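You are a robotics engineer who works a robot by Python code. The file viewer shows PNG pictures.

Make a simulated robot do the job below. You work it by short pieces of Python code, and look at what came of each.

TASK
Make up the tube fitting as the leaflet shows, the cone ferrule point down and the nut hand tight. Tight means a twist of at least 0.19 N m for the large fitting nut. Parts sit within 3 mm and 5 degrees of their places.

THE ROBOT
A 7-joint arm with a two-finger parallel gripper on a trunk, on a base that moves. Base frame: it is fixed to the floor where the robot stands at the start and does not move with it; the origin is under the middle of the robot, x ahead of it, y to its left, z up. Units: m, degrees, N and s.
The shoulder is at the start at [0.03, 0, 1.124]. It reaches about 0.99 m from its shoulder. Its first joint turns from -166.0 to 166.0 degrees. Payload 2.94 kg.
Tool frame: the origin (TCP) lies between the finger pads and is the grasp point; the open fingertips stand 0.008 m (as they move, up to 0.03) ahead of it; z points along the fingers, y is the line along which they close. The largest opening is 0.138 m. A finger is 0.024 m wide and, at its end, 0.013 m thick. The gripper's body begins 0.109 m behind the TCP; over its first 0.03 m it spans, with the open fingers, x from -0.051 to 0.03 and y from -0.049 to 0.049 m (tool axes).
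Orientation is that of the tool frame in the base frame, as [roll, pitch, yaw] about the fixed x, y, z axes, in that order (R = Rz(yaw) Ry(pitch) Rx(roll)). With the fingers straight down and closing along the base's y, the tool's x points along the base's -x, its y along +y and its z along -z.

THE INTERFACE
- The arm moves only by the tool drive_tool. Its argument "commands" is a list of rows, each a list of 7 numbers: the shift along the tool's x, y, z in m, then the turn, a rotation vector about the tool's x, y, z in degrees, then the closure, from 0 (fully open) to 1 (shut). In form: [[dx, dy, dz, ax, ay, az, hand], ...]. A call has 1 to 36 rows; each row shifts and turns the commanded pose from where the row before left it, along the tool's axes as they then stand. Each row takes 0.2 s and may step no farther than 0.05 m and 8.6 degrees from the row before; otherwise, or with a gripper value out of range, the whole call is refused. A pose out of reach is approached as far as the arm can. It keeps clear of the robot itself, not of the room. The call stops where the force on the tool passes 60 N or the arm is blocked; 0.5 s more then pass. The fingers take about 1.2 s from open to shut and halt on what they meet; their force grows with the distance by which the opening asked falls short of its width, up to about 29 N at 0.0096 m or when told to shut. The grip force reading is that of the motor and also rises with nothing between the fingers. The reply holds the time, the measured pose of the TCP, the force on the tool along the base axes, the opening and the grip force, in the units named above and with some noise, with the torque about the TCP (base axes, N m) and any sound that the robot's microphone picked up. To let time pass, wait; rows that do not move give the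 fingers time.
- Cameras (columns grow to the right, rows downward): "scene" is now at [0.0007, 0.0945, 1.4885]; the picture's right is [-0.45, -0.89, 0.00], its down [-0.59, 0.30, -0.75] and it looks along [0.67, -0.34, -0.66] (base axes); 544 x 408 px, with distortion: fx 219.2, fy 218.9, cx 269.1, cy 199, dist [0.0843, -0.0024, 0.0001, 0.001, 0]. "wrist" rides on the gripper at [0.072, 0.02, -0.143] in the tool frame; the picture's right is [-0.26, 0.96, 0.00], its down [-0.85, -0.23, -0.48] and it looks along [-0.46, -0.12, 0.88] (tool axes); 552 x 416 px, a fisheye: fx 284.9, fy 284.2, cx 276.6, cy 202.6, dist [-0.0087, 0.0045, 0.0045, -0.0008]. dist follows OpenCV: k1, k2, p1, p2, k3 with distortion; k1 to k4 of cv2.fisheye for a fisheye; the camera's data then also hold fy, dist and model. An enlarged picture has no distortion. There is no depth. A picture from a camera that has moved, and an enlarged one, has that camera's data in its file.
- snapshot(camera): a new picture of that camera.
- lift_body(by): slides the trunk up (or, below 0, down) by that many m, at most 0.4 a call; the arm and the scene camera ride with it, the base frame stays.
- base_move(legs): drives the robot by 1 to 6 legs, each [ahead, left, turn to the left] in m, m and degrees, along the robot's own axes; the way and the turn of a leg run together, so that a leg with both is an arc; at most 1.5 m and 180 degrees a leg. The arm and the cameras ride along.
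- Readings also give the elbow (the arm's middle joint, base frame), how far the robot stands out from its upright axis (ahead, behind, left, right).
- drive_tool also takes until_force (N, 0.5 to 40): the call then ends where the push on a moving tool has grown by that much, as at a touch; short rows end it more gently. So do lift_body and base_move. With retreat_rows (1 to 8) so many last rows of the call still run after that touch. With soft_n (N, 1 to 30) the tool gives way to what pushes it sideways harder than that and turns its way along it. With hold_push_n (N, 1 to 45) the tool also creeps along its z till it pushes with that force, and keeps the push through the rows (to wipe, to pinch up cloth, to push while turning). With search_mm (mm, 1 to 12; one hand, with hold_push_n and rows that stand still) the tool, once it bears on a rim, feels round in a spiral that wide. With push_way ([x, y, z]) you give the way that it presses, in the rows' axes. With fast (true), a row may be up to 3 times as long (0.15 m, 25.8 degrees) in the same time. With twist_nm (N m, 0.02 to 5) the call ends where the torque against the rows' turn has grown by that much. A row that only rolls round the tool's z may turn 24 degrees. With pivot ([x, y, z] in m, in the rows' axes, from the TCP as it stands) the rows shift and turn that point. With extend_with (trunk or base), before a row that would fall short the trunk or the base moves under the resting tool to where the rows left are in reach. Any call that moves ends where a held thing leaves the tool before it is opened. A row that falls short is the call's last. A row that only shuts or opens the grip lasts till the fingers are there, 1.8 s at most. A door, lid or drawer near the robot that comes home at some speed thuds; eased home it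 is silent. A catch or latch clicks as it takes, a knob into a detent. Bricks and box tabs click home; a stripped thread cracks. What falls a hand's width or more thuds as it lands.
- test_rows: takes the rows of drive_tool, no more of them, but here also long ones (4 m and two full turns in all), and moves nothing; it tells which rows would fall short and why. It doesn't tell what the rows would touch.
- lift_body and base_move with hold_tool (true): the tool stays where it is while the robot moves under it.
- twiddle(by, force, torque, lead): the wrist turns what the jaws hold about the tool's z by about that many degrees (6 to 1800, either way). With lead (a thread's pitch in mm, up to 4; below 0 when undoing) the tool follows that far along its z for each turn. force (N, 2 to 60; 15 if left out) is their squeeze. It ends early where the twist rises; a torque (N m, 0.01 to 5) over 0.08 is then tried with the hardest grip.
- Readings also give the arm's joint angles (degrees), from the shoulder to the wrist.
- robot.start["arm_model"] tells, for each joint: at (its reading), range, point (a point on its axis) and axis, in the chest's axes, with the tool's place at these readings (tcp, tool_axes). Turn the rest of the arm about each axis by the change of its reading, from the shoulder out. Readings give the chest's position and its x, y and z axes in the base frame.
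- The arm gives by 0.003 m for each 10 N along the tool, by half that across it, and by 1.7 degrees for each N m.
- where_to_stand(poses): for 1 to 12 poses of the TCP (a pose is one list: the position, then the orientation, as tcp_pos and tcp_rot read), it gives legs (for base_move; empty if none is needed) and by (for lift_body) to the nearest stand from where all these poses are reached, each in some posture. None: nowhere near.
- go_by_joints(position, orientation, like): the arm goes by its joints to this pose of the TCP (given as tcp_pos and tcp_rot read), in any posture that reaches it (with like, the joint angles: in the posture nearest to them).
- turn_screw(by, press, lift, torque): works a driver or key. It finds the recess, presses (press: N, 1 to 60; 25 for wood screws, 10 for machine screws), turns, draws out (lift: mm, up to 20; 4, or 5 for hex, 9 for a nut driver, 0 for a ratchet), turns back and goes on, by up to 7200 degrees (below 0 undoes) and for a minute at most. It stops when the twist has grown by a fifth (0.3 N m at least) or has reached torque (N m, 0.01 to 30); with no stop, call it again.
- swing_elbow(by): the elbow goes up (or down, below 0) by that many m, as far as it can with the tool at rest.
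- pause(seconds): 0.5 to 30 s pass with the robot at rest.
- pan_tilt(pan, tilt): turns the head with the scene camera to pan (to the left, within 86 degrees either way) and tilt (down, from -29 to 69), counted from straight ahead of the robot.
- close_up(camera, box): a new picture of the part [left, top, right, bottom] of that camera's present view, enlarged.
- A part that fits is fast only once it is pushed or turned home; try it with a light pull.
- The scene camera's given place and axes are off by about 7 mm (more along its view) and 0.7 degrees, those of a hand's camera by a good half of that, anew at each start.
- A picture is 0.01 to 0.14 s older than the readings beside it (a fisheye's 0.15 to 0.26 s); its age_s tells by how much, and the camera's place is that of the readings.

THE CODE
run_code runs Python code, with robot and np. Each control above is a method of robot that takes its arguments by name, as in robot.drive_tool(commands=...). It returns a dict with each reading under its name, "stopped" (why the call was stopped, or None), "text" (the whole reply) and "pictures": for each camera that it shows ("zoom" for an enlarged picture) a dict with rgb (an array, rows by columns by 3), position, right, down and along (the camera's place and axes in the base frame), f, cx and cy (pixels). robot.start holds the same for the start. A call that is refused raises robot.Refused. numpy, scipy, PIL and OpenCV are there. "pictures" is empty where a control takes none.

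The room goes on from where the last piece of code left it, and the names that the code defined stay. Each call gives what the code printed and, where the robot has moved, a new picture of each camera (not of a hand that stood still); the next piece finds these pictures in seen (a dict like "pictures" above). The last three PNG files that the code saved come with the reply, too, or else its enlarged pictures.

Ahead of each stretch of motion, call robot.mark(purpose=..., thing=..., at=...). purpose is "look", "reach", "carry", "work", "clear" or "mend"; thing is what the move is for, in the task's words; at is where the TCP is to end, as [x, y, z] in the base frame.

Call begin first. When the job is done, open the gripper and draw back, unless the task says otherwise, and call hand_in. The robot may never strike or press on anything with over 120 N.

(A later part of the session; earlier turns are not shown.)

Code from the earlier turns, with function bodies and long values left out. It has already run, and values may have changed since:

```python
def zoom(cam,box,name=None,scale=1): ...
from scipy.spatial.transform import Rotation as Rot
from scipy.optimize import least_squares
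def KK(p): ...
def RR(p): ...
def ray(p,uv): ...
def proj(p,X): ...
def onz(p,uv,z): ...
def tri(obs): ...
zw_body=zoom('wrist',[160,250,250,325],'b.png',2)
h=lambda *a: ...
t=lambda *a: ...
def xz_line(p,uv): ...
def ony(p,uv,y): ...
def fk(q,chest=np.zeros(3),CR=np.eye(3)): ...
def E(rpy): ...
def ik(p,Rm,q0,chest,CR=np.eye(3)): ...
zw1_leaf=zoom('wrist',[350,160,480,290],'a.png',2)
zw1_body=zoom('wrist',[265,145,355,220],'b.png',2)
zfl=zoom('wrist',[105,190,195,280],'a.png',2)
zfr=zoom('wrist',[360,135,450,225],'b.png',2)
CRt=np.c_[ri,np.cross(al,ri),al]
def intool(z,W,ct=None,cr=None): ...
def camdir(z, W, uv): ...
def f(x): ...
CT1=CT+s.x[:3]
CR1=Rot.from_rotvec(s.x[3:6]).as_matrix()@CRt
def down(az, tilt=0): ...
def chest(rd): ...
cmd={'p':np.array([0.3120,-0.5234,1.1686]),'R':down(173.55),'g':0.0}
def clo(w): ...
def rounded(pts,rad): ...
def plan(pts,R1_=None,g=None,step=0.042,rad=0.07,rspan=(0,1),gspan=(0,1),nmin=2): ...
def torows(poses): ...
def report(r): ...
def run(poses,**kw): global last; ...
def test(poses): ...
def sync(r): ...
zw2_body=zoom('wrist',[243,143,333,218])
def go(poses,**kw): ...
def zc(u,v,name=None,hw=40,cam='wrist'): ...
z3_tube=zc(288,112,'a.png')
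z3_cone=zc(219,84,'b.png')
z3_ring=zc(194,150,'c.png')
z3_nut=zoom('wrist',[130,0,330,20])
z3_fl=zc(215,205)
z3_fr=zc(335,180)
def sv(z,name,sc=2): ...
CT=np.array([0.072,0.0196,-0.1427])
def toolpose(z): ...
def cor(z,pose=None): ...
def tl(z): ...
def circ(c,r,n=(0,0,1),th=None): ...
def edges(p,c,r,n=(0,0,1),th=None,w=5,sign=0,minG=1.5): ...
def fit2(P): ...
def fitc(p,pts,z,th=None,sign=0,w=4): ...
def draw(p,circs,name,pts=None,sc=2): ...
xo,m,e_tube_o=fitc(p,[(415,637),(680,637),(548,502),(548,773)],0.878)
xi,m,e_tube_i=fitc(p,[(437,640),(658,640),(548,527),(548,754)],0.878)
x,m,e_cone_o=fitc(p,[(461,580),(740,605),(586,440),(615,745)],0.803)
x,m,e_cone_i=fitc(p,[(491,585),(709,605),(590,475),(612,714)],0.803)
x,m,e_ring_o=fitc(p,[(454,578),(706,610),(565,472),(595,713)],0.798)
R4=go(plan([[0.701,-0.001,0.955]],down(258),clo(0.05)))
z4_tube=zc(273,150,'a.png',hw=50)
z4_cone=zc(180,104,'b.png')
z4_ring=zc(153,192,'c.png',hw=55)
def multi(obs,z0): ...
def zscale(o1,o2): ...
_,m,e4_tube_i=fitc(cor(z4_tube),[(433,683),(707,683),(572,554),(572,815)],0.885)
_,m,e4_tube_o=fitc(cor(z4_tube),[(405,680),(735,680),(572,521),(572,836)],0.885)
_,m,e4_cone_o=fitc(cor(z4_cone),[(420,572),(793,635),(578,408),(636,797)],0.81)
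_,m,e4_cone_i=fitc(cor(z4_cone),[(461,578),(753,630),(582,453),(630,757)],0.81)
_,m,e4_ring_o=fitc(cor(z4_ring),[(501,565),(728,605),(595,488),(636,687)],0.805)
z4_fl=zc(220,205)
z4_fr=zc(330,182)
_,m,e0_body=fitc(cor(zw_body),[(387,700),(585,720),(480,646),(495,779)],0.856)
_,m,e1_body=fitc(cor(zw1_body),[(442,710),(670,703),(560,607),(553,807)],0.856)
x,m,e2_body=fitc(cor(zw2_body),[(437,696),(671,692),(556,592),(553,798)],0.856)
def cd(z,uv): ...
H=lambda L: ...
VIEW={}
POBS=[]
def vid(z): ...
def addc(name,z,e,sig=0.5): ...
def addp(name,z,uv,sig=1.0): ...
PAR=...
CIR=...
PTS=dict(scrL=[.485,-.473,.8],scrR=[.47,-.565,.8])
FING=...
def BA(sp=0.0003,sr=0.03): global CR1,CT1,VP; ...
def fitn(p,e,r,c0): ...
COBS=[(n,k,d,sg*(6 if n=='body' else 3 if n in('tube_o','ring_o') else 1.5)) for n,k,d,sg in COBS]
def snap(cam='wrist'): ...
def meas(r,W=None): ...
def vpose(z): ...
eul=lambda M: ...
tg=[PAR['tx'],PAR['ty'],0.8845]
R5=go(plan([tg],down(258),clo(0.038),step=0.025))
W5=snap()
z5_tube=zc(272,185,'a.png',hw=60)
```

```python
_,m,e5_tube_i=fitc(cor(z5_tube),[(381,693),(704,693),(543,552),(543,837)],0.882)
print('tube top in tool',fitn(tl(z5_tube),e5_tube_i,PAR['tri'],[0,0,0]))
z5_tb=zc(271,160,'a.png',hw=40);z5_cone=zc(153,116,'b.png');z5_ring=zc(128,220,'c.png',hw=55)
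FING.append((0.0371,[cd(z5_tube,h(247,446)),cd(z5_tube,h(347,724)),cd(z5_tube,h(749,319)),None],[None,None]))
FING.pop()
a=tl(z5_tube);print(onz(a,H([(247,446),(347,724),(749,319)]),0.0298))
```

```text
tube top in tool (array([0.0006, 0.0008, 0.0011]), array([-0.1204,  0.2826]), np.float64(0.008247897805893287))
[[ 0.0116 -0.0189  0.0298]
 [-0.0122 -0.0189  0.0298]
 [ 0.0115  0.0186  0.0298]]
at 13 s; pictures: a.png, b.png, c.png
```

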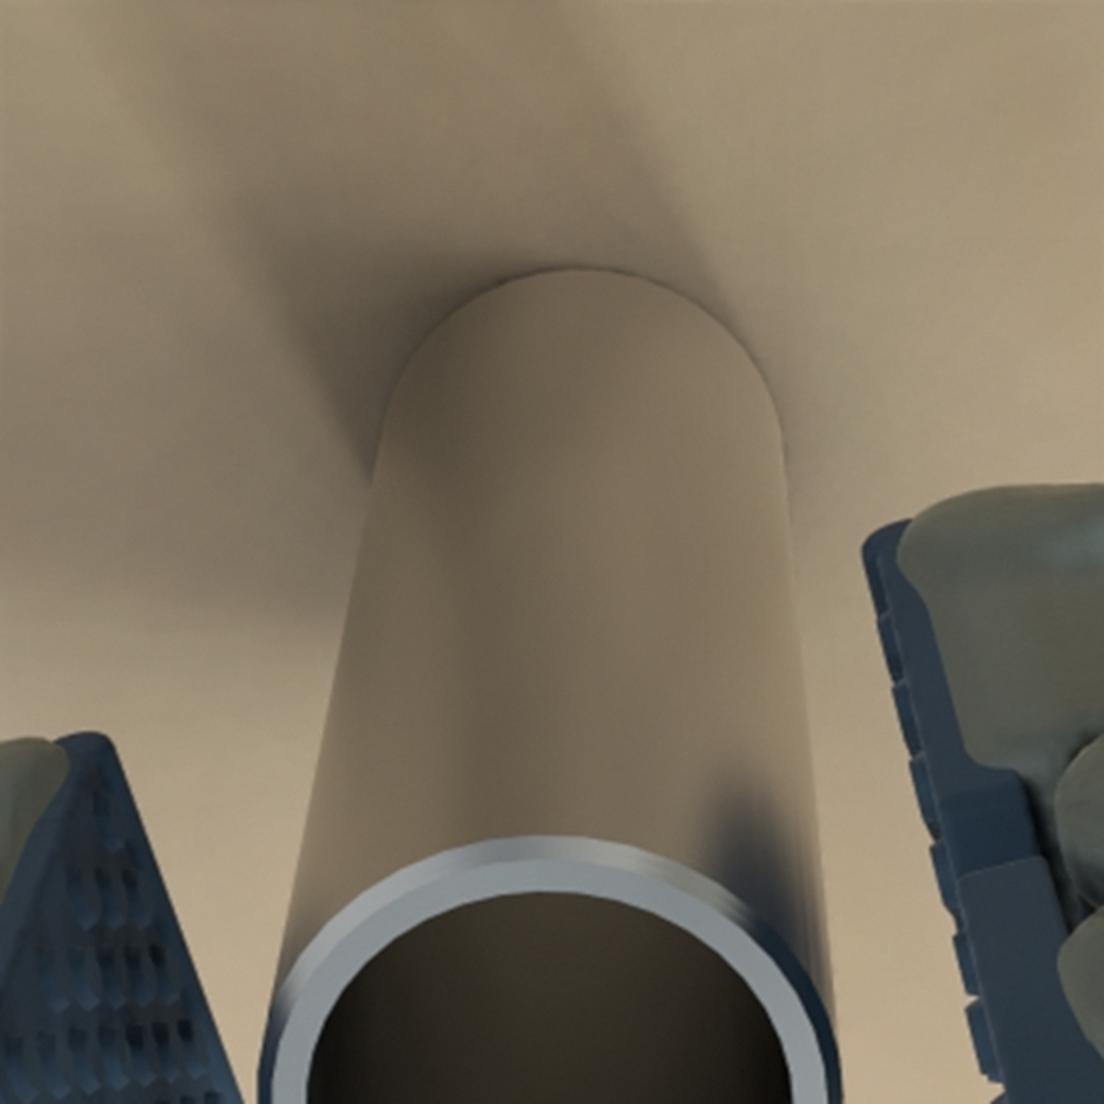

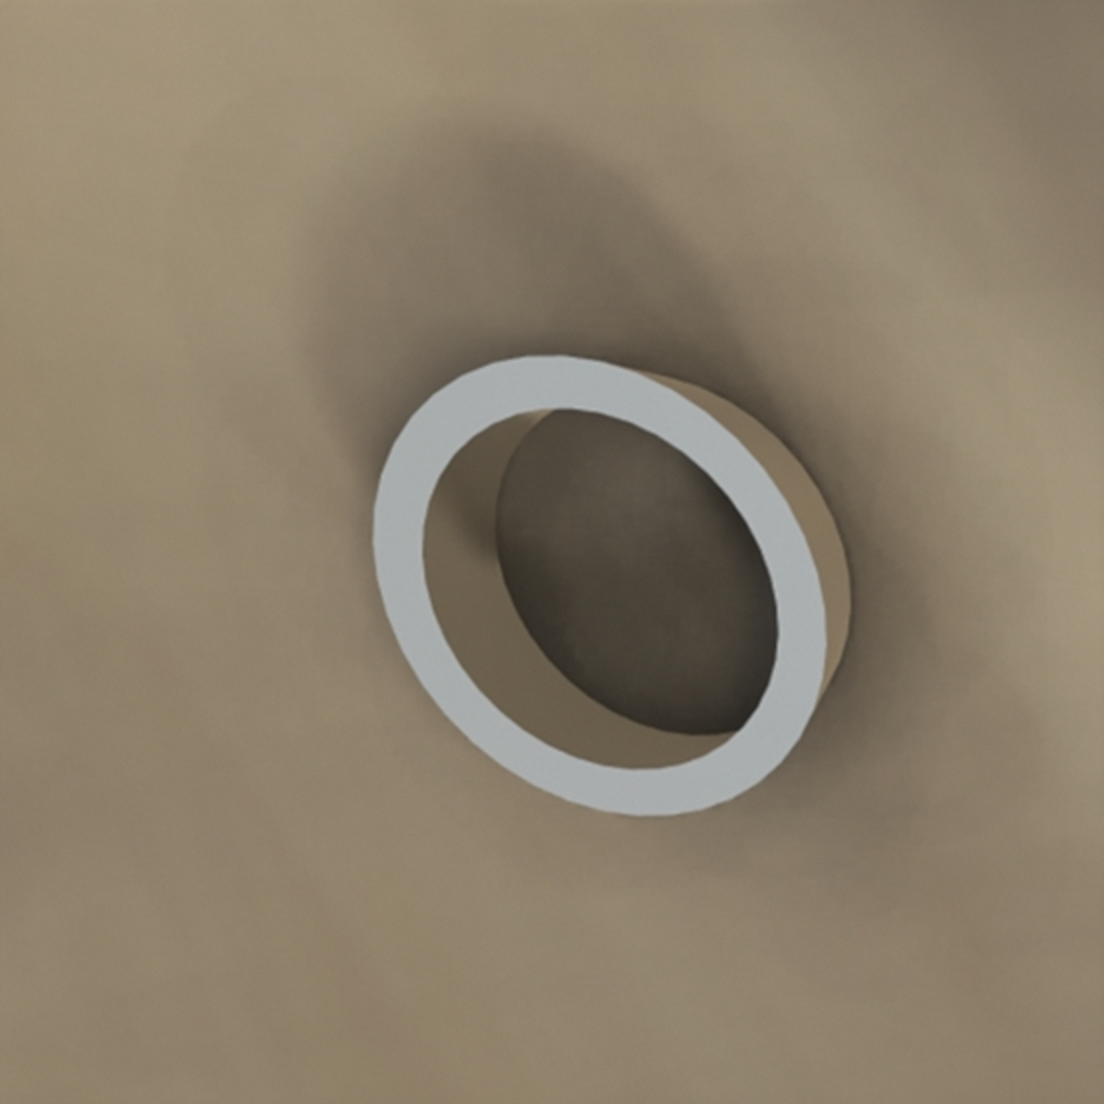

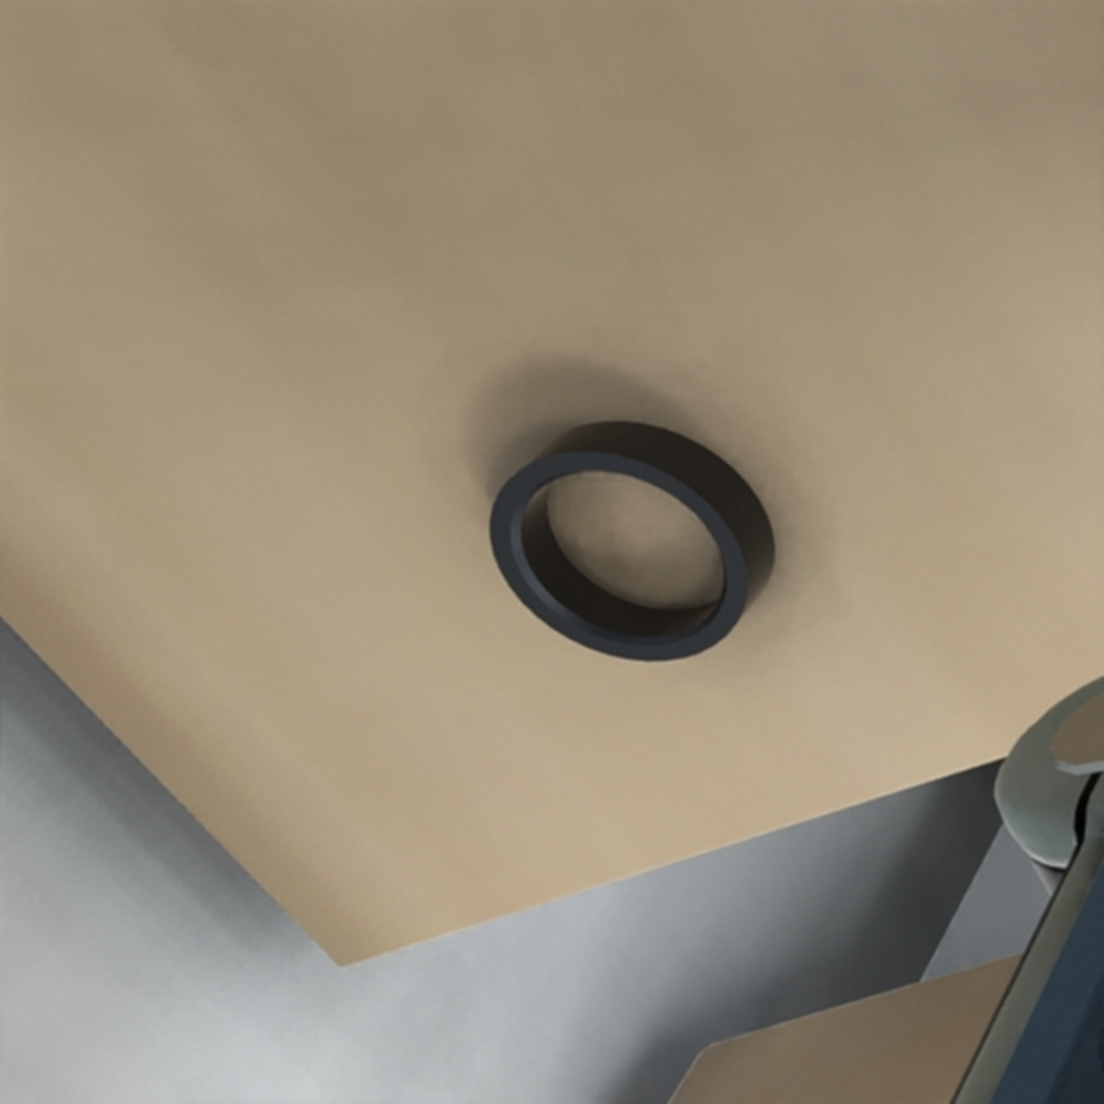

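```python
_,m,e5_cone_o=fitc(cor(z5_cone),[(374,535),(826,640),(548,355),(650,816)],0.809)
_,m,e5_cone_i=fitc(cor(z5_cone),[(423,548),(778,630),(560,408),(640,769)],0.809)
_,m,e5_ring_o=fitc(cor(z5_ring),[(490,528),(748,585),(588,451),(650,661)],0.805)
addc('tube_i',z5_tube,e5_tube_i,.75);addc('cone_o',z5_cone,e5_cone_o,.75);addc('cone_i',z5_cone,e5_cone_i,.75);addc('ring_o',z5_ring,e5_ring_o,1.5)
addc('tube_b',z5_tb,H([(384,420),(405,368),(450,316),(505,282),(580,268),(660,286),(720,323),(762,372),(782,432)]),1)
addc('cone_b',z5_cone,H([(553,410),(510,460),(496,525),(510,600),(560,675),(630,721),(700,735)]),1.5)
addc('ring_b',z5_ring,H([(555,442),(620,421),(690,440),(750,490),(775,548),(768,582)]),1.5)
addp('corner',z4_ring,h(329,1002),1.5);addp('corner',z5_ring,h(341,967),1.5);PTS['corner']=[0.97,0.03,0.798]
BA(0.0007,0.08)
robot.mark(purpose='reach',thing='tube',at=[0.7,0.0,0.885])
R6=run([(cmd['p'],cmd['R'],clo(0.017))])
z6_tube=zc(272,185,'a.png',hw=60)
_,m,e=fitc(tl(z6_tube),[(370,693),(693,693),(533,552),(533,837)],0.001,w=10);print('tube top in tool',fitn(tl(z6_tube),e,PAR['tri'],[0,0,0]))
```

```text
cam [1.229  4.3766 1.1377] [-0.0131 -0.104   0.0124] sd [0.5507 0.3096 1.1486] [0.0678 0.1108 0.0718] cost 39.18354022297874 730
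{'tx': 0.69985, 'ty': -0.00119, 'tz': 0.88495, 'tri': 0.0102, 'tro': 0.01235, 'tab': 0.80137, 'cx': 0.76891, 'cy': -0.07855, 'cz': 0.81266, 'cro': 0.01603, 'cri': 0.01256, 'rx': 0.86183, 'ry': -0.00826, 'rz': 0.80878, 'rro': 0.016, 'bx': 0.47942, 'by': -0.51932, 'bz': 0.85742, 'br': 0.01656}
[[-0.62 -0.28 -0.23 -0.15  0.13 -0.03]
 [ 0.77 -0.77  0.86  0.03 -0.03  0.  ]
 [-0.13  0.12  0.28 -0.02 -0.03  0.  ]
 [ 0.63  0.43  0.03  0.04 -0.04  0.01]
 [-0.47 -0.58 -0.32 -0.05  0.05 -0.02]
 [-0.1   1.29 -0.54  0.09 -0.04  0.03]]
{'scrL': array([ 0.4848, -0.4723,  0.8051]), 'scrR': array([ 0.4745, -0.5661,  0.805 ]), 'corner': array([0.9573, 0.0311, 0.8014])} [0.0119 0.0131]
[[ 0.0688  0.008   0.0825 -0.0281]
 [ 0.0301  0.0282  0.0438 -0.0073]
 [ 0.0261  0.029   0.0398 -0.0067]]
t 13.9 stopped None pos [0.7014, 0.0012, 0.8846] dpos mm [1.3 1.  0.1] drot [ 0.06 -0.22  0.3 ] F [-0.1, 0.5, -0.6] T [-0.01, 0.0, -0.04] w 0.0246 ff 20.3 q [-31.8, 54.0, -2.2, 86.2, 2.6, 39.5, -56.3] elbow [0.4676, -0.0945, 1.4045] chest [0.1557, -0.2232, 1.2207]
   > mean force: [-0.08, -0.22, -0.14]
   > joints allow a turn about the tool's z of: [270.0, -150.0]
tube top in tool (array([ 0.0013, -0.0006,  0.    ]), array([-0.0424,  1.3449]), np.float64(0.00888376932881886))
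at 14 s; pictures: scene, wrist, a.png
```

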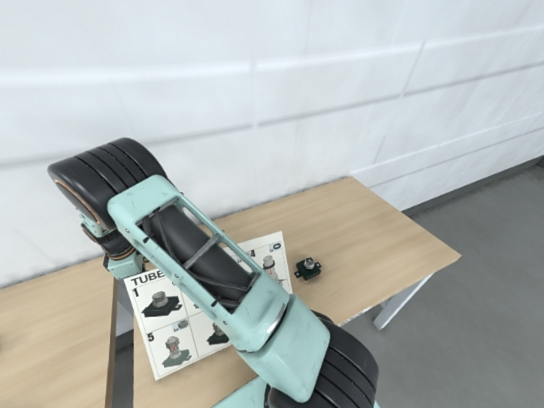

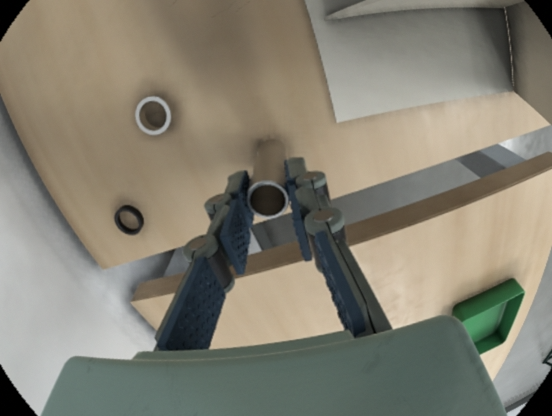

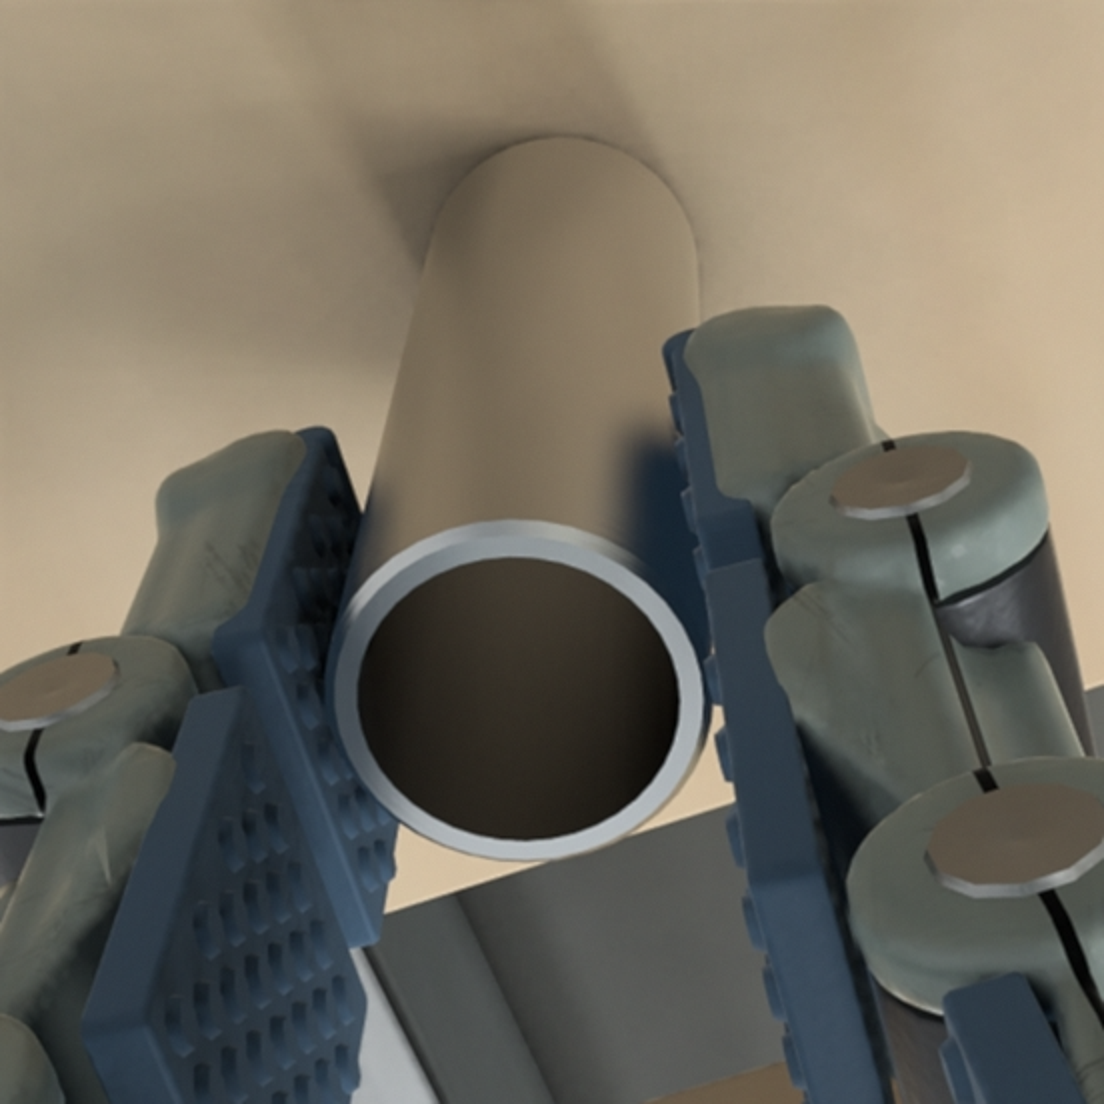

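```python
cmd['p']=vpose(z5_tube)[0];cmd['R']=meas(R6)[1]
tg=[0.4795,-0.5193,0.962]
ps=plan([[0.706,-0.002,1.0],[0.70,-0.30,1.0],[0.64,-0.545,1.0],[0.4795,-0.528,1.0],tg],down(250),rad=0.10)
LA,LB=np.array([0.607,0.006]),np.array([0.52,-0.409])
def dleaf(p):
    u=np.clip((p[:2]-LA)@(LB-LA)/((LB-LA)@(LB-LA)),0,1);return np.linalg.norm(p[:2]-LA-u*(LB-LA))
print(len(ps),np.array([dleaf(p[0]) for p in ps]).round(3))
robot.mark(purpose='carry',thing='tube',at=tg)
R7=go(ps)
W7=snap();print(toolpose(W7)[0],eul(toolpose(W7)[1]),eul(meas(R7)[1]))
z7_tube=zc(272,185,'a.png',hw=60);z7_tb=zc(271,150,'b.png',hw=40);zs7=zoom('scene',[275,242,345,295],'c.png',2)
```

```text
22 [0.095 0.096 0.099 0.105 0.112 0.12  0.127 0.135 0.141 0.146 0.15  0.151 0.15  0.149 0.152 0.156 0.151 0.136 0.124 0.122 0.119 0.118]
t 18.8 stopped None pos [0.4765, -0.5184, 0.9642] dpos mm [-3.   0.9  2.2] drot [ 0.03  0.09 -0.2 ] F [-0.1, 0.3, -1.1] T [0.0, 0.01, 0.0] w 0.0246 ff 20.3 q [32.6, 29.0, -7.1, 120.3, 6.6, 31.1, -120.7] elbow [0.3448, -0.3591, 1.516] chest [0.1566, -0.2225, 1.2188]
   > joints allow a turn about the tool's z of: [340.0, -110.0]
[ 0.4753 -0.5177  0.962 ] [ 179.91    0.01 -110.21] [ 179.92    0.   -110.21]
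at 19 s; pictures: scene, wrist, a.png, b.png, c.png
```

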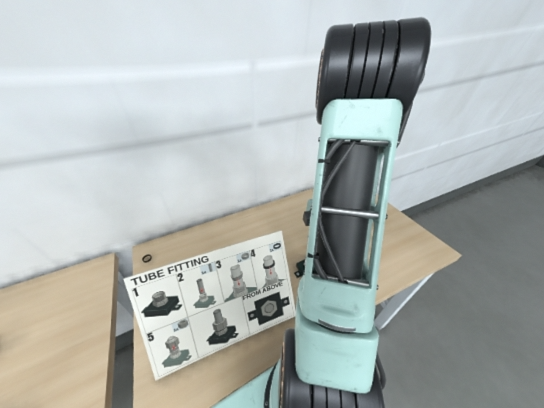

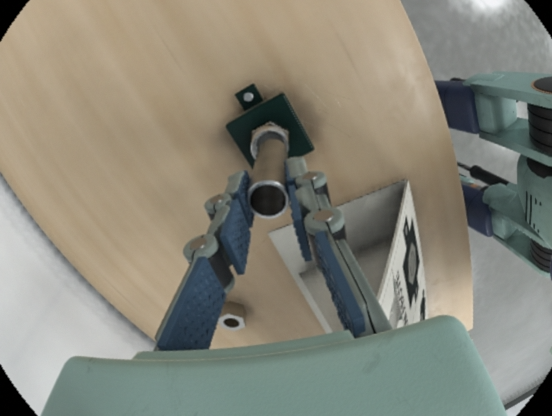

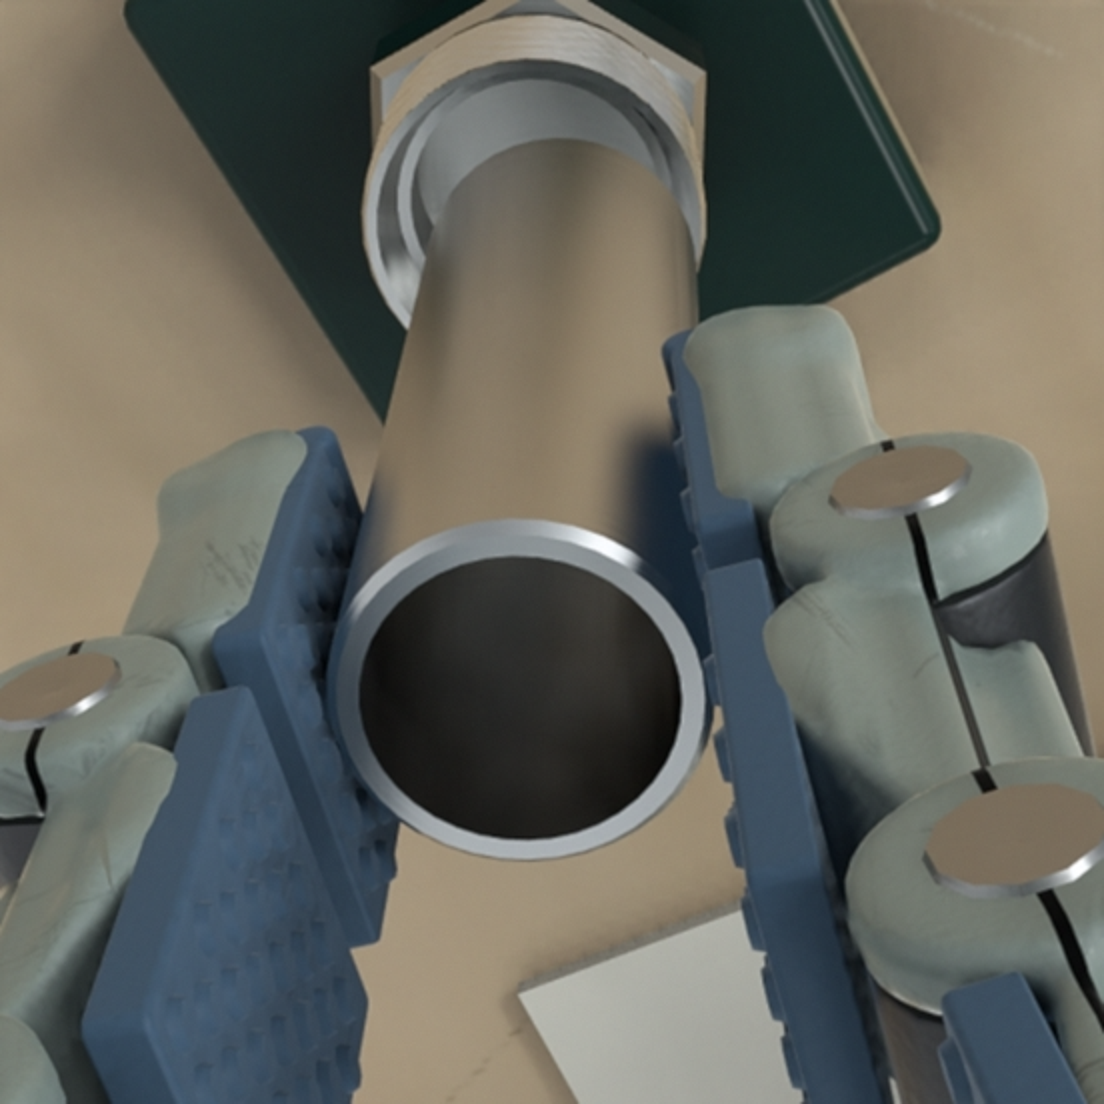

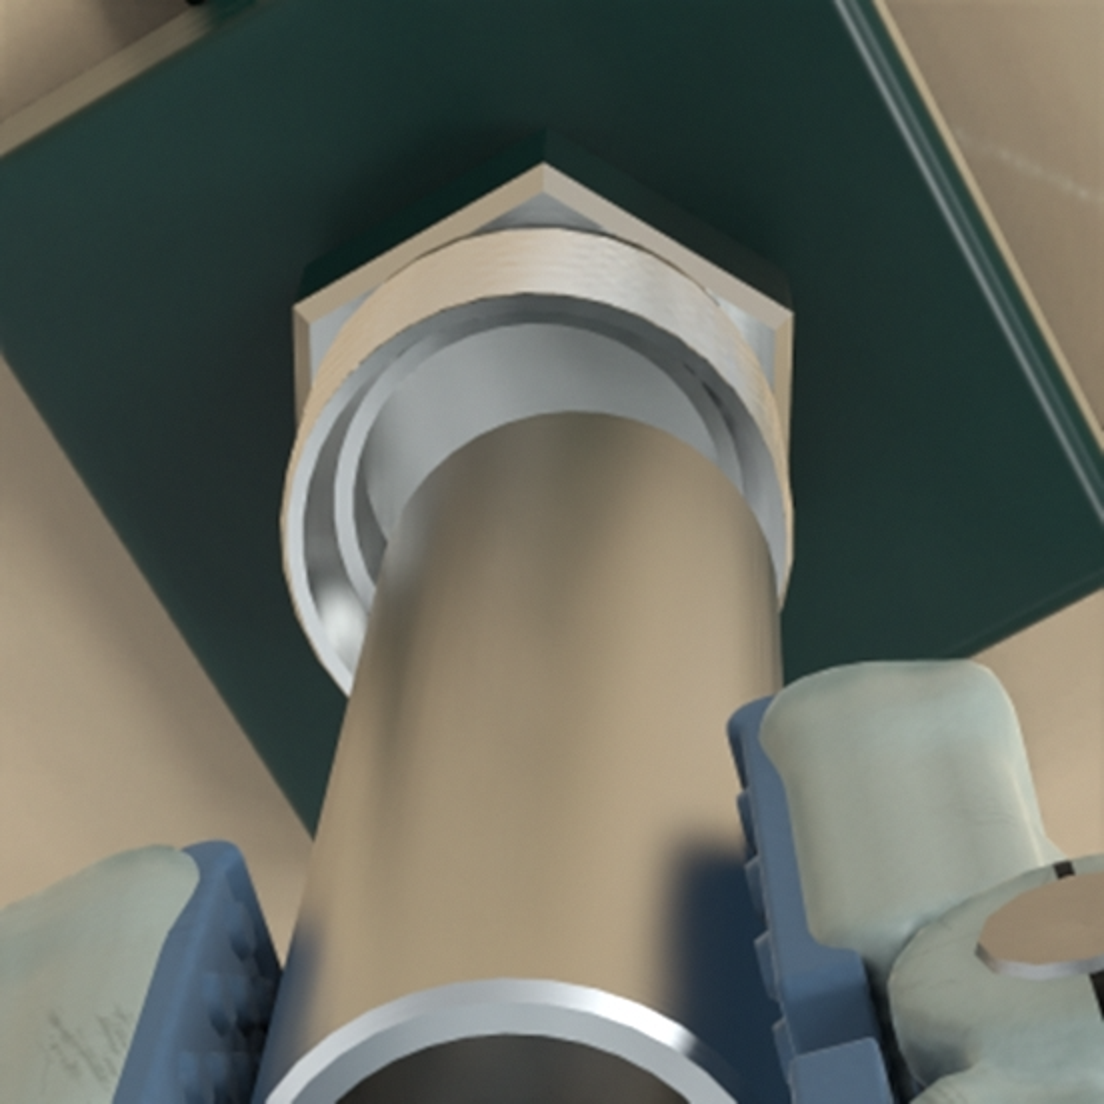

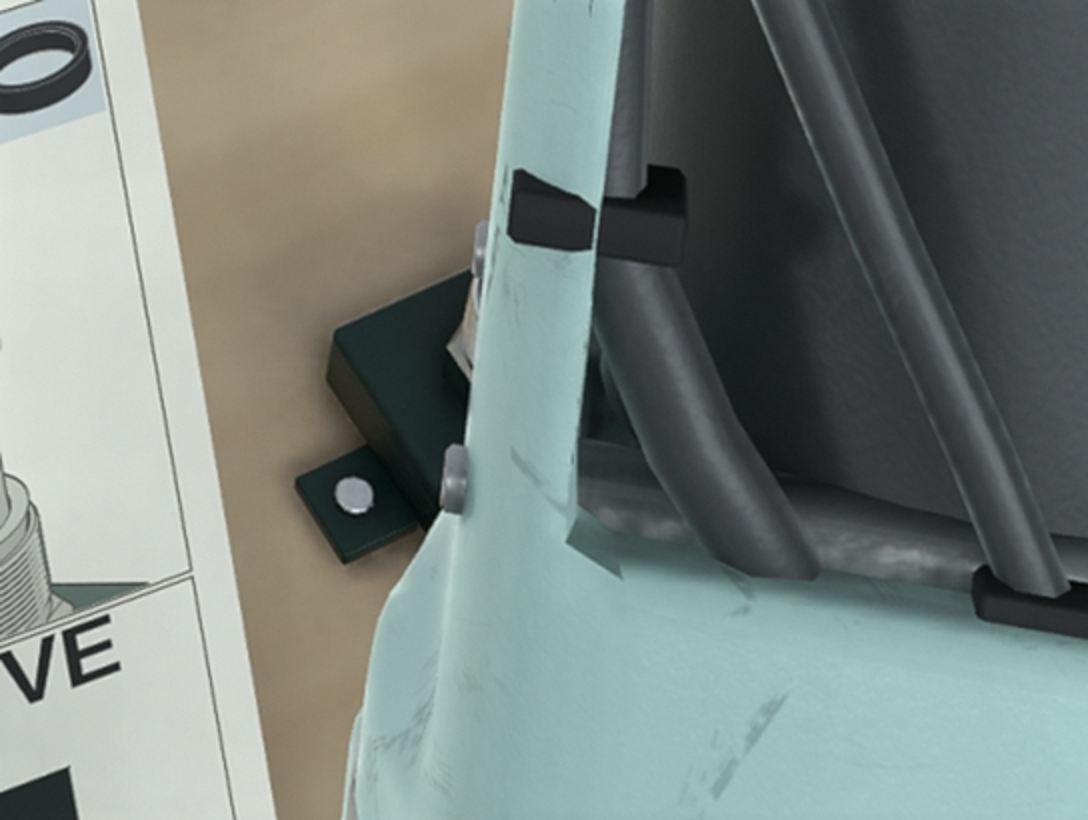

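```python
z7_scr=zc(248,97,'b.png');z7_nut=zc(233,318,'c.png')
x,m,e7_body=fitc(cor(z7_tb),[(290,520),(300,455),(335,388),(400,332),(470,301),(540,292),(620,306),(690,348),(745,415),(778,490),(787,560),(295,590),(320,655),(347,695)],0.857,w=2);print(x,m,len(e7_body));c1=circ([x[0],x[1],0.857],x[2])
bore7=H([(354,500),(365,440),(400,385),(460,340),(540,323),(620,340),(680,388),(715,450),(360,550),(376,582)])
for zz in (0.857,0.85,0.847,0.844): print(zz,fit2(onz(cor(z7_tb),bore7,zz)))
x,m=fit2(onz(cor(z7_tb),bore7,0.847));c2=circ([x[0],x[1],0.847],x[2])
_,m,e=fitc(tl(z7_tube),[(360,697),(682,697),(520,556),(525,839)],0.001);top=fitn(tl(z7_tube),e,PAR['tri'],[0,0,0]);print('tube top in tool',top)
tb=H([(398,520),(420,480),(460,446),(510,420),(575,410),(640,420),(700,450),(740,490),(768,545)])
L=PAR['tz']-PAR['tab'];x,m=fit2(onz(tl(z7_tb),tb,top[0][2]+L-0.0006));print('tube bottom in tool',x,m,L)
pt,Rt=toolpose(z7_tb);c3=circ([x[0],x[1],top[0][2]+L-0.0006],x[2])@Rt.T+pt
draw(cor(z7_tb),[c1,c2,c3],'a.png')
```

```text
[ 0.4776 -0.518   0.0168] 0.024909205335876816 64
0.857 (array([ 0.4759, -0.5198,  0.0123]), np.float64(0.021061317011518768))
0.85 (array([ 0.4773, -0.5182,  0.0127]), np.float64(0.02113071583249599))
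0.847 (array([ 0.4779, -0.5175,  0.0128]), np.float64(0.02116386352182288))
0.844 (array([ 0.4785, -0.5168,  0.013 ]), np.float64(0.021197268877714073))
tube top in tool (array([ 0.0013, -0.0004,  0.    ]), array([-0.0124,  1.1437]), np.float64(0.009451413502581732))
tube bottom in tool [0.0016 0.0014 0.0123] 0.03349612363599645 0.08357634154156424
at 19 s; pictures: b.png, c.png, a.png
```

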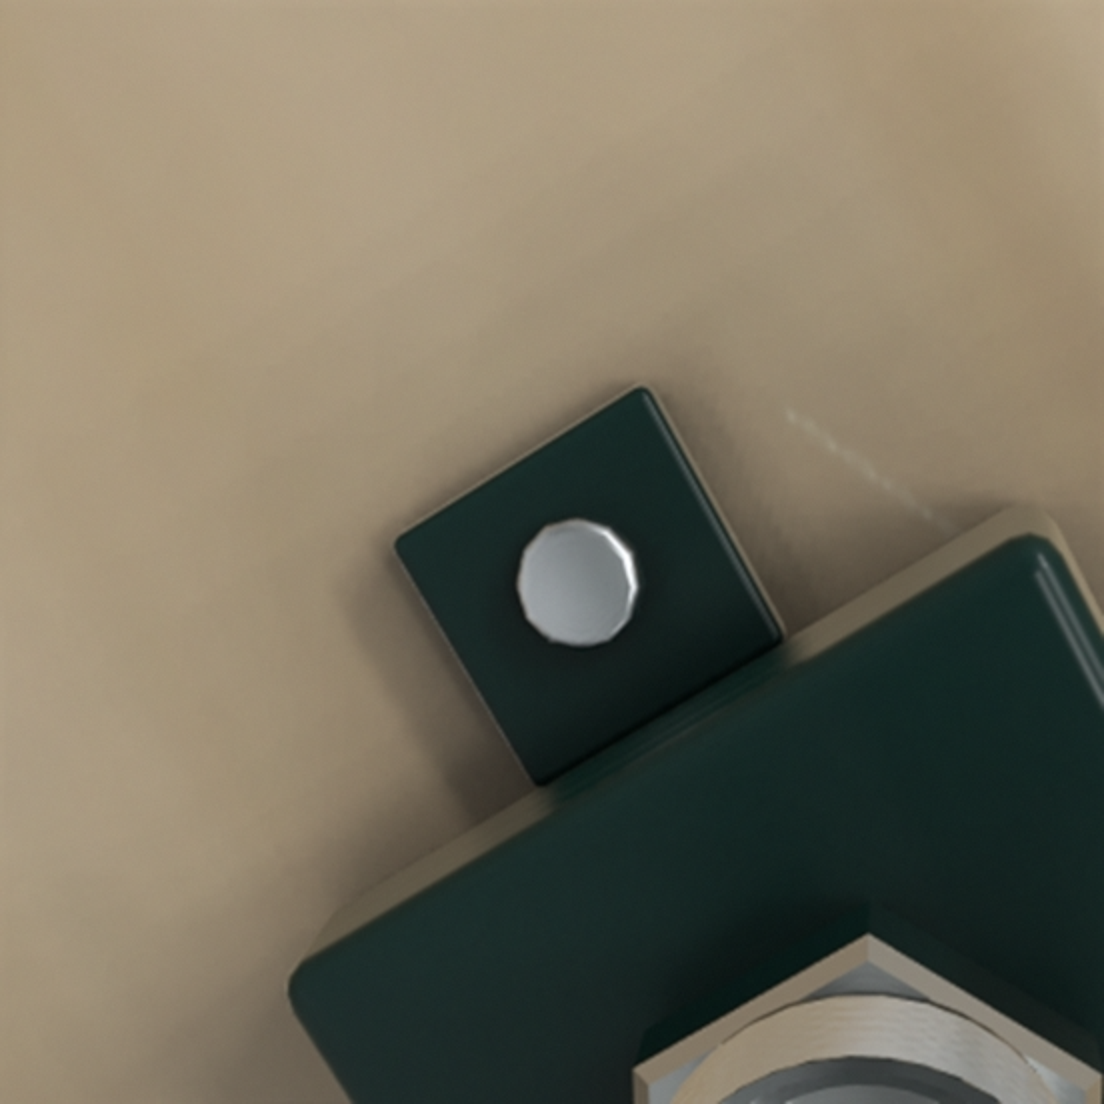

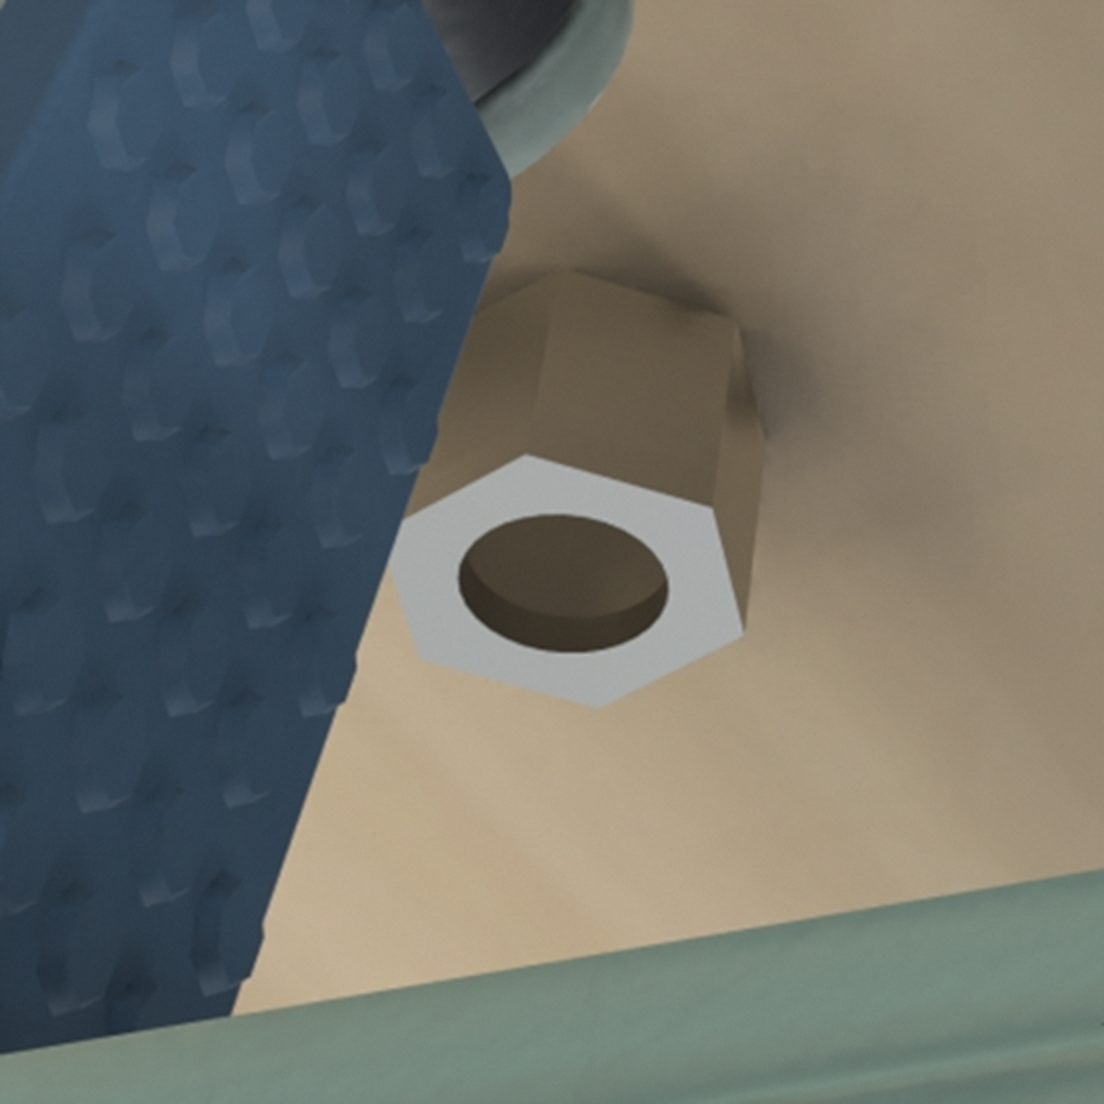

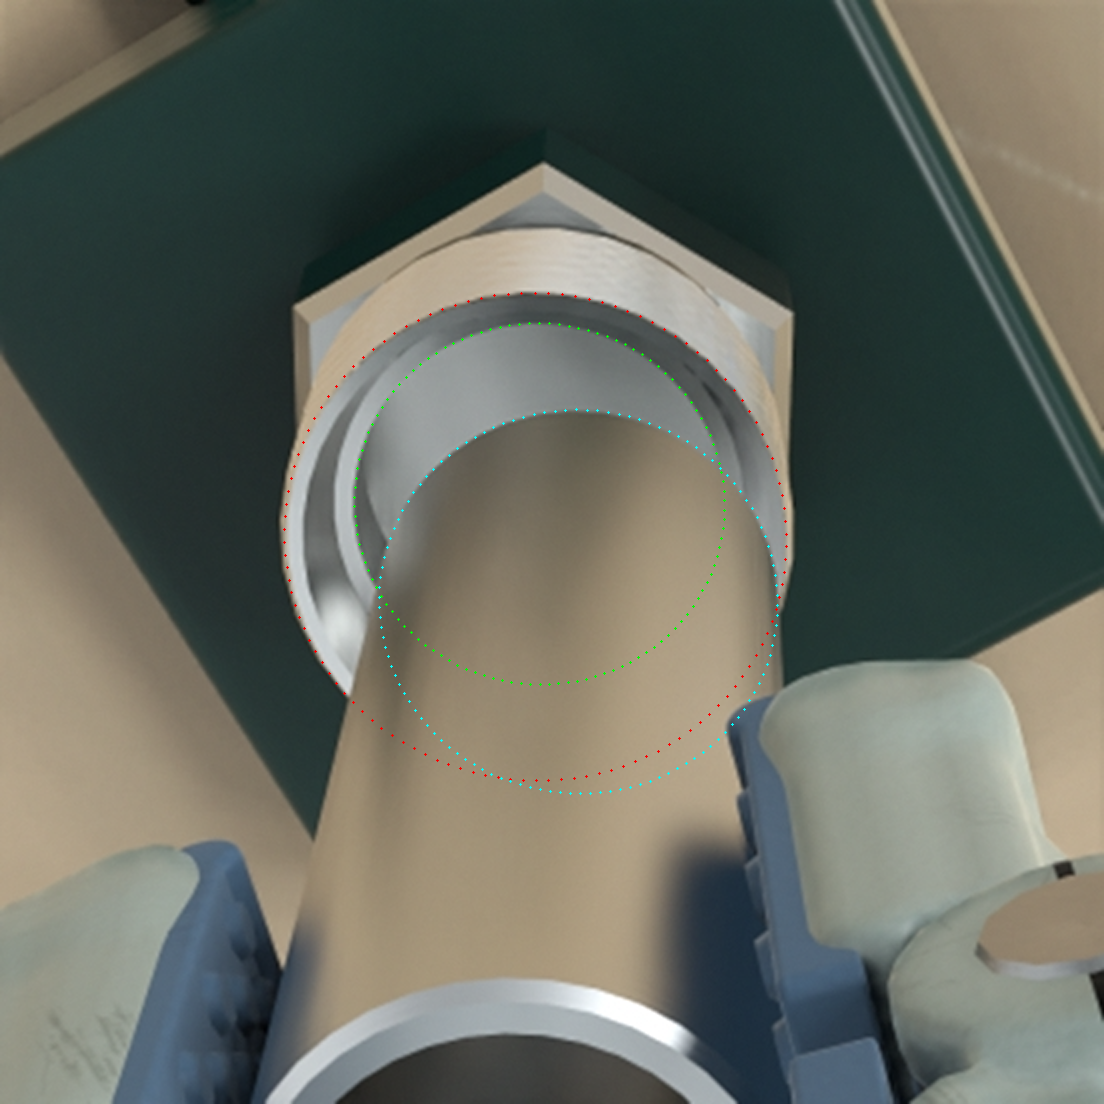

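```python
import inspect
PF={}
def BA(sp=0.0007,sr=0.08,verbose=True):
    global CT1,CR1,VP
    keys=list(PAR);vk=list(VIEW);pk=list(PTS)
    x0=np.r_[CT1-CT,Rot.from_matrix(CR1@CRt.T).as_rotvec(),[PAR[k] for k in keys],np.ravel([VP.get(k,np.zeros(6)) for k in vk]),np.ravel([PTS[k] for k in pk]),0.0118,0.013,np.ravel([[w/2,0.02,w/2+.013,-0.01] for w,_,_ in FING])]
    def un(x):
        i=6;P=dict(zip(keys,x[i:i+len(keys)]));i+=len(keys);V=x[i:i+6*len(vk)].reshape(-1,6);i+=6*len(vk);Q=dict(zip(pk,x[i:i+3*len(pk)].reshape(-1,3)));i+=3*len(pk)
        return CT+x[:3],Rot.from_rotvec(x[3:6]).as_matrix()@CRt,P,V,Q,x[i:i+2],x[i+2:].reshape(-1,4)
    def cr_(a,b): return np.array([a[1]*b[2]-a[2]*b[1],a[2]*b[0]-a[0]*b[2],a[0]*b[1]-a[1]*b[0]])
    def f(x):
        ct,cr,P,V,Q,fx,F=un(x);res=[x[:3]/0.004,x[3:6]/np.radians(0.4),(V[:,:3]/sp).ravel(),(V[:,3:]/np.radians(sr)).ravel()];C={}
        dR=Rot.from_rotvec(V[:,3:].copy()).as_matrix()
        for k,v,d_ in zip(vk,V,dR):
            pt,Rt=VIEW[k];Rt=d_@Rt;C[k]=(pt+v[:3]+Rt@ct,Rt@cr)
        for n,k,d,sg in COBS:
            o,M=C[k];cx,cy,cz,r_=CIR[n](P);D=d@M.T;s=(cz-o[2])/D[:,2];X=o+D*s[:,None];res.append((np.hypot(X[:,0]-cx,X[:,1]-cy)-r_)/(s*sg))
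        for n,k,d,sg in POBS:
            o,M=C[k];v=(np.array(PF[n](P)) if n in PF else Q[n])-o;res.append(cr_(v/np.linalg.norm(v),M@d)/sg)
        for (w,tips,caps),(hy,tz,cy,cz) in zip(FING,F):
            res.append([(hy-w/2)/0.0005])
            if w>0.137: res.append([(tz-0.008)/0.0007])
            for d,(sx,sy) in zip(tips,[(1,-1),(-1,-1),(1,1),(-1,1)]):
                if d is not None: res.append(cr_(np.array([sx*fx[0],sy*hy,tz])-ct,cr@d[0])/0.00025)
            for d,sy in zip(caps,(-1,1)): res.append(cr_(np.array([fx[1],sy*cy,cz])-ct,cr@d[0])/0.0002)
        res.append([(fx[0]-0.0118)/0.0003])
        return np.concatenate(res)
    s=least_squares(f,x0,x_scale=1e-3,loss='soft_l1',f_scale=3,max_nfev=30);ct,cr,P,V,Q,fx,F=un(s.x);sd=np.sqrt(np.diag(np.linalg.pinv(s.jac.T@s.jac)))
    if verbose:
        print('cam',s.x[:3]*1000,np.degrees(s.x[3:6]),'sd',sd[:3]*1000,np.degrees(sd[3:6]),'cost',s.cost,len(s.fun),'max',np.abs(s.fun).max())
        print({k:round(float(v),5) for k,v in P.items()});print(np.c_[V[:,:3]*1000,np.degrees(V[:,3:])].round(2));print(Q)
    CT1,CR1=ct,cr;PAR.update(P);PTS.update(Q);VP=dict(zip(vk,V))
PAR.update(hz=0.835,hR=0.021,hA=np.radians(-6),sL=0.047,sz=0.805,oz=0.848,orr=0.0128,nx=.705,ny=-.32,nz=.835,nR=.0235,nA=0.,nr=.013)
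for k in range(6):
    PF['hex%d'%k]=lambda P,k=k:(P['bx']+P['hR']*np.cos(P['hA']+k*np.pi/3),P['by']+P['hR']*np.sin(P['hA']+k*np.pi/3),P['hz'])
    PF['nt%d'%k]=lambda P,k=k:(P['nx']+P['nR']*np.cos(P['nA']+k*np.pi/3),P['ny']+P['nR']*np.sin(P['nA']+k*np.pi/3),P['nz'])
    PF['nb%d'%k]=lambda P,k=k:(P['nx']+P['nR']*np.cos(P['nA']+k*np.pi/3),P['ny']+P['nR']*np.sin(P['nA']+k*np.pi/3),P['tab'])
for n,sg in (('scrL',1),('scrR',-1)):
    PTS.pop(n,None);PF[n]=lambda P,sg=sg:(P['bx']-sg*P['sL']*np.sin(P['hA']),P['by']+sg*P['sL']*np.cos(P['hA']),P['sz'])
def addhex(pre,z,uvs,c,zz,A,sig=1):
    for u in uvs:
        X=onz(cor(z),h(*u),zz);a=np.degrees(np.arctan2(X[1]-c[1],X[0]-c[0]));k=int(round((a-np.degrees(A))/60))%6;print(pre,k,round(a),round(np.hypot(X[0]-c[0],X[1]-c[1]),4),end='; ');addp(pre+str(k),z,h(*u),sig)
    print()
bc=(0.478,-0.5185)
for z,uvs in ((z7_tb,[(543,162),(294,307),(793,312)]),(zw1_body,[(513,529),(416,615),(638,560)]),(zw2_body,[(525,512),(423,596),(653,548)]),(zw_body,[(482,533),(405,584),(594,561),(629,641)])): addhex('hex',z,uvs,bc,0.835,PAR['hA'])
addp('scrR',z7_scr,h(578,583));addc('body',z7_tb,e7_body,3);CIR['bore']=lambda P:(P['bx'],P['by'],P['oz'],P['orr']);addc('bore',z7_tb,bore7,1)
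addc('bore',zw1_body,H([(467,685),(480,725),(510,751),(548,760),(590,748),(620,718),(632,680)]),1.5)
addp('plate',zw1_leaf,h(115,347),1.5);addp('plate',z7_tube,h(518,993),1.5);PTS['plate']=[.56,-.415,.8]
x,m,e7_nut=fitc(cor(z7_nut),[(459,578),(669,588),(558,514),(570,653)],0.835);print(x,m);PAR.update(nx=x[0],ny=x[1])
CIR['nuthole']=lambda P:(P['nx'],P['ny'],P['nz'],P['nr']);addc('nuthole',z7_nut,e7_nut,1)
addhex('nt',z7_nut,[(526,454),(712,507),(744,636),(599,707),(420,659)],x,0.835,0);addhex('nb',z7_nut,[(558,266),(737,318),(767,443)],x,0.8,0,2)
addhex('nb',z3_nut,[(293,72),(207,2),(368,5)],x,0.8,0,2)
BA()
```

```text
hex 4 -128 0.0202; hex 5 -67 0.0196; hex 3 172 0.021; 
hex 3 177 0.0198; hex 4 -123 0.0212; hex 2 114 0.0188; 
hex 3 173 0.018; hex 4 -119 0.019; hex 2 108 0.0201; 
hex 3 176 0.0189; hex 4 -122 0.0202; hex 2 112 0.0191; hex 1 50 0.0207; 
[ 0.6897 -0.3279  0.0123] 0.024762817176180243
nt 4 -119 0.0227; nt 3 -179 0.0228; nt 2 120 0.0229; nt 1 61 0.0226; nt 0 1 0.0227; 
nb 4 -107 0.0145; nb 3 159 0.0177; nb 2 101 0.0273; 
nb 1 54 0.0421; nb 0 23 0.0392; nb 1 87 0.0337; 
cam [1.1525 4.4533 0.6167] [-0.0032  0.0062 -0.0064] sd [0.482  0.2774 1.0679] [0.0557 0.0791 0.0619] cost 90.96063905941737 896 max 10.406338749301492
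{'tx': 0.7001, 'ty': -0.00113, 'tz': 0.88285, 'tri': 0.0103, 'tro': 0.01247, 'tab': 0.79796, 'cx': 0.77003, 'cy': -0.07937, 'cz': 0.80943, 'cro': 0.01622, 'cri': 0.01271, 'rx': 0.86393, 'ry': -0.00826, 'rz': 0.80547, 'rro': 0.01618, 'bx': 0.4773, 'by': -0.51854, 'bz': 0.85927, 'br': 0.01663, 'hz': 0.83725, 'hR': 0.0203, 'hA': -0.10708, 'sL': 0.04691, 'sz': 0.8074, 'oz': 0.85099, 'orr': 0.01265, 'nx': 0.69868, 'ny': -0.31937, 'nz': 0.82597, 'nR': 0.02355, 'nA': 0.01758, 'nr': 0.01276}
[[-0.54 -0.23  0.6  -0.17  0.09 -0.02]
 [ 0.8  -1.08  0.48  0.04 -0.02  0.01]
 [-0.14 -0.13  0.49 -0.06 -0.05 -0.02]
 [ 0.46  0.72 -0.06  0.05 -0.02  0.03]
 [-0.68 -0.29 -0.48 -0.03  0.07 -0.01]
 [-0.11  0.88 -1.64  0.12 -0.01  0.02]
 [ 0.22  0.12  0.3  -0.01 -0.03  0.03]]
{'corner': array([0.9606, 0.0316, 0.7977]), 'plate': array([ 0.5576, -0.4139,  0.8016])}
at 19 s; pictures: none, as the robot has not moved
```

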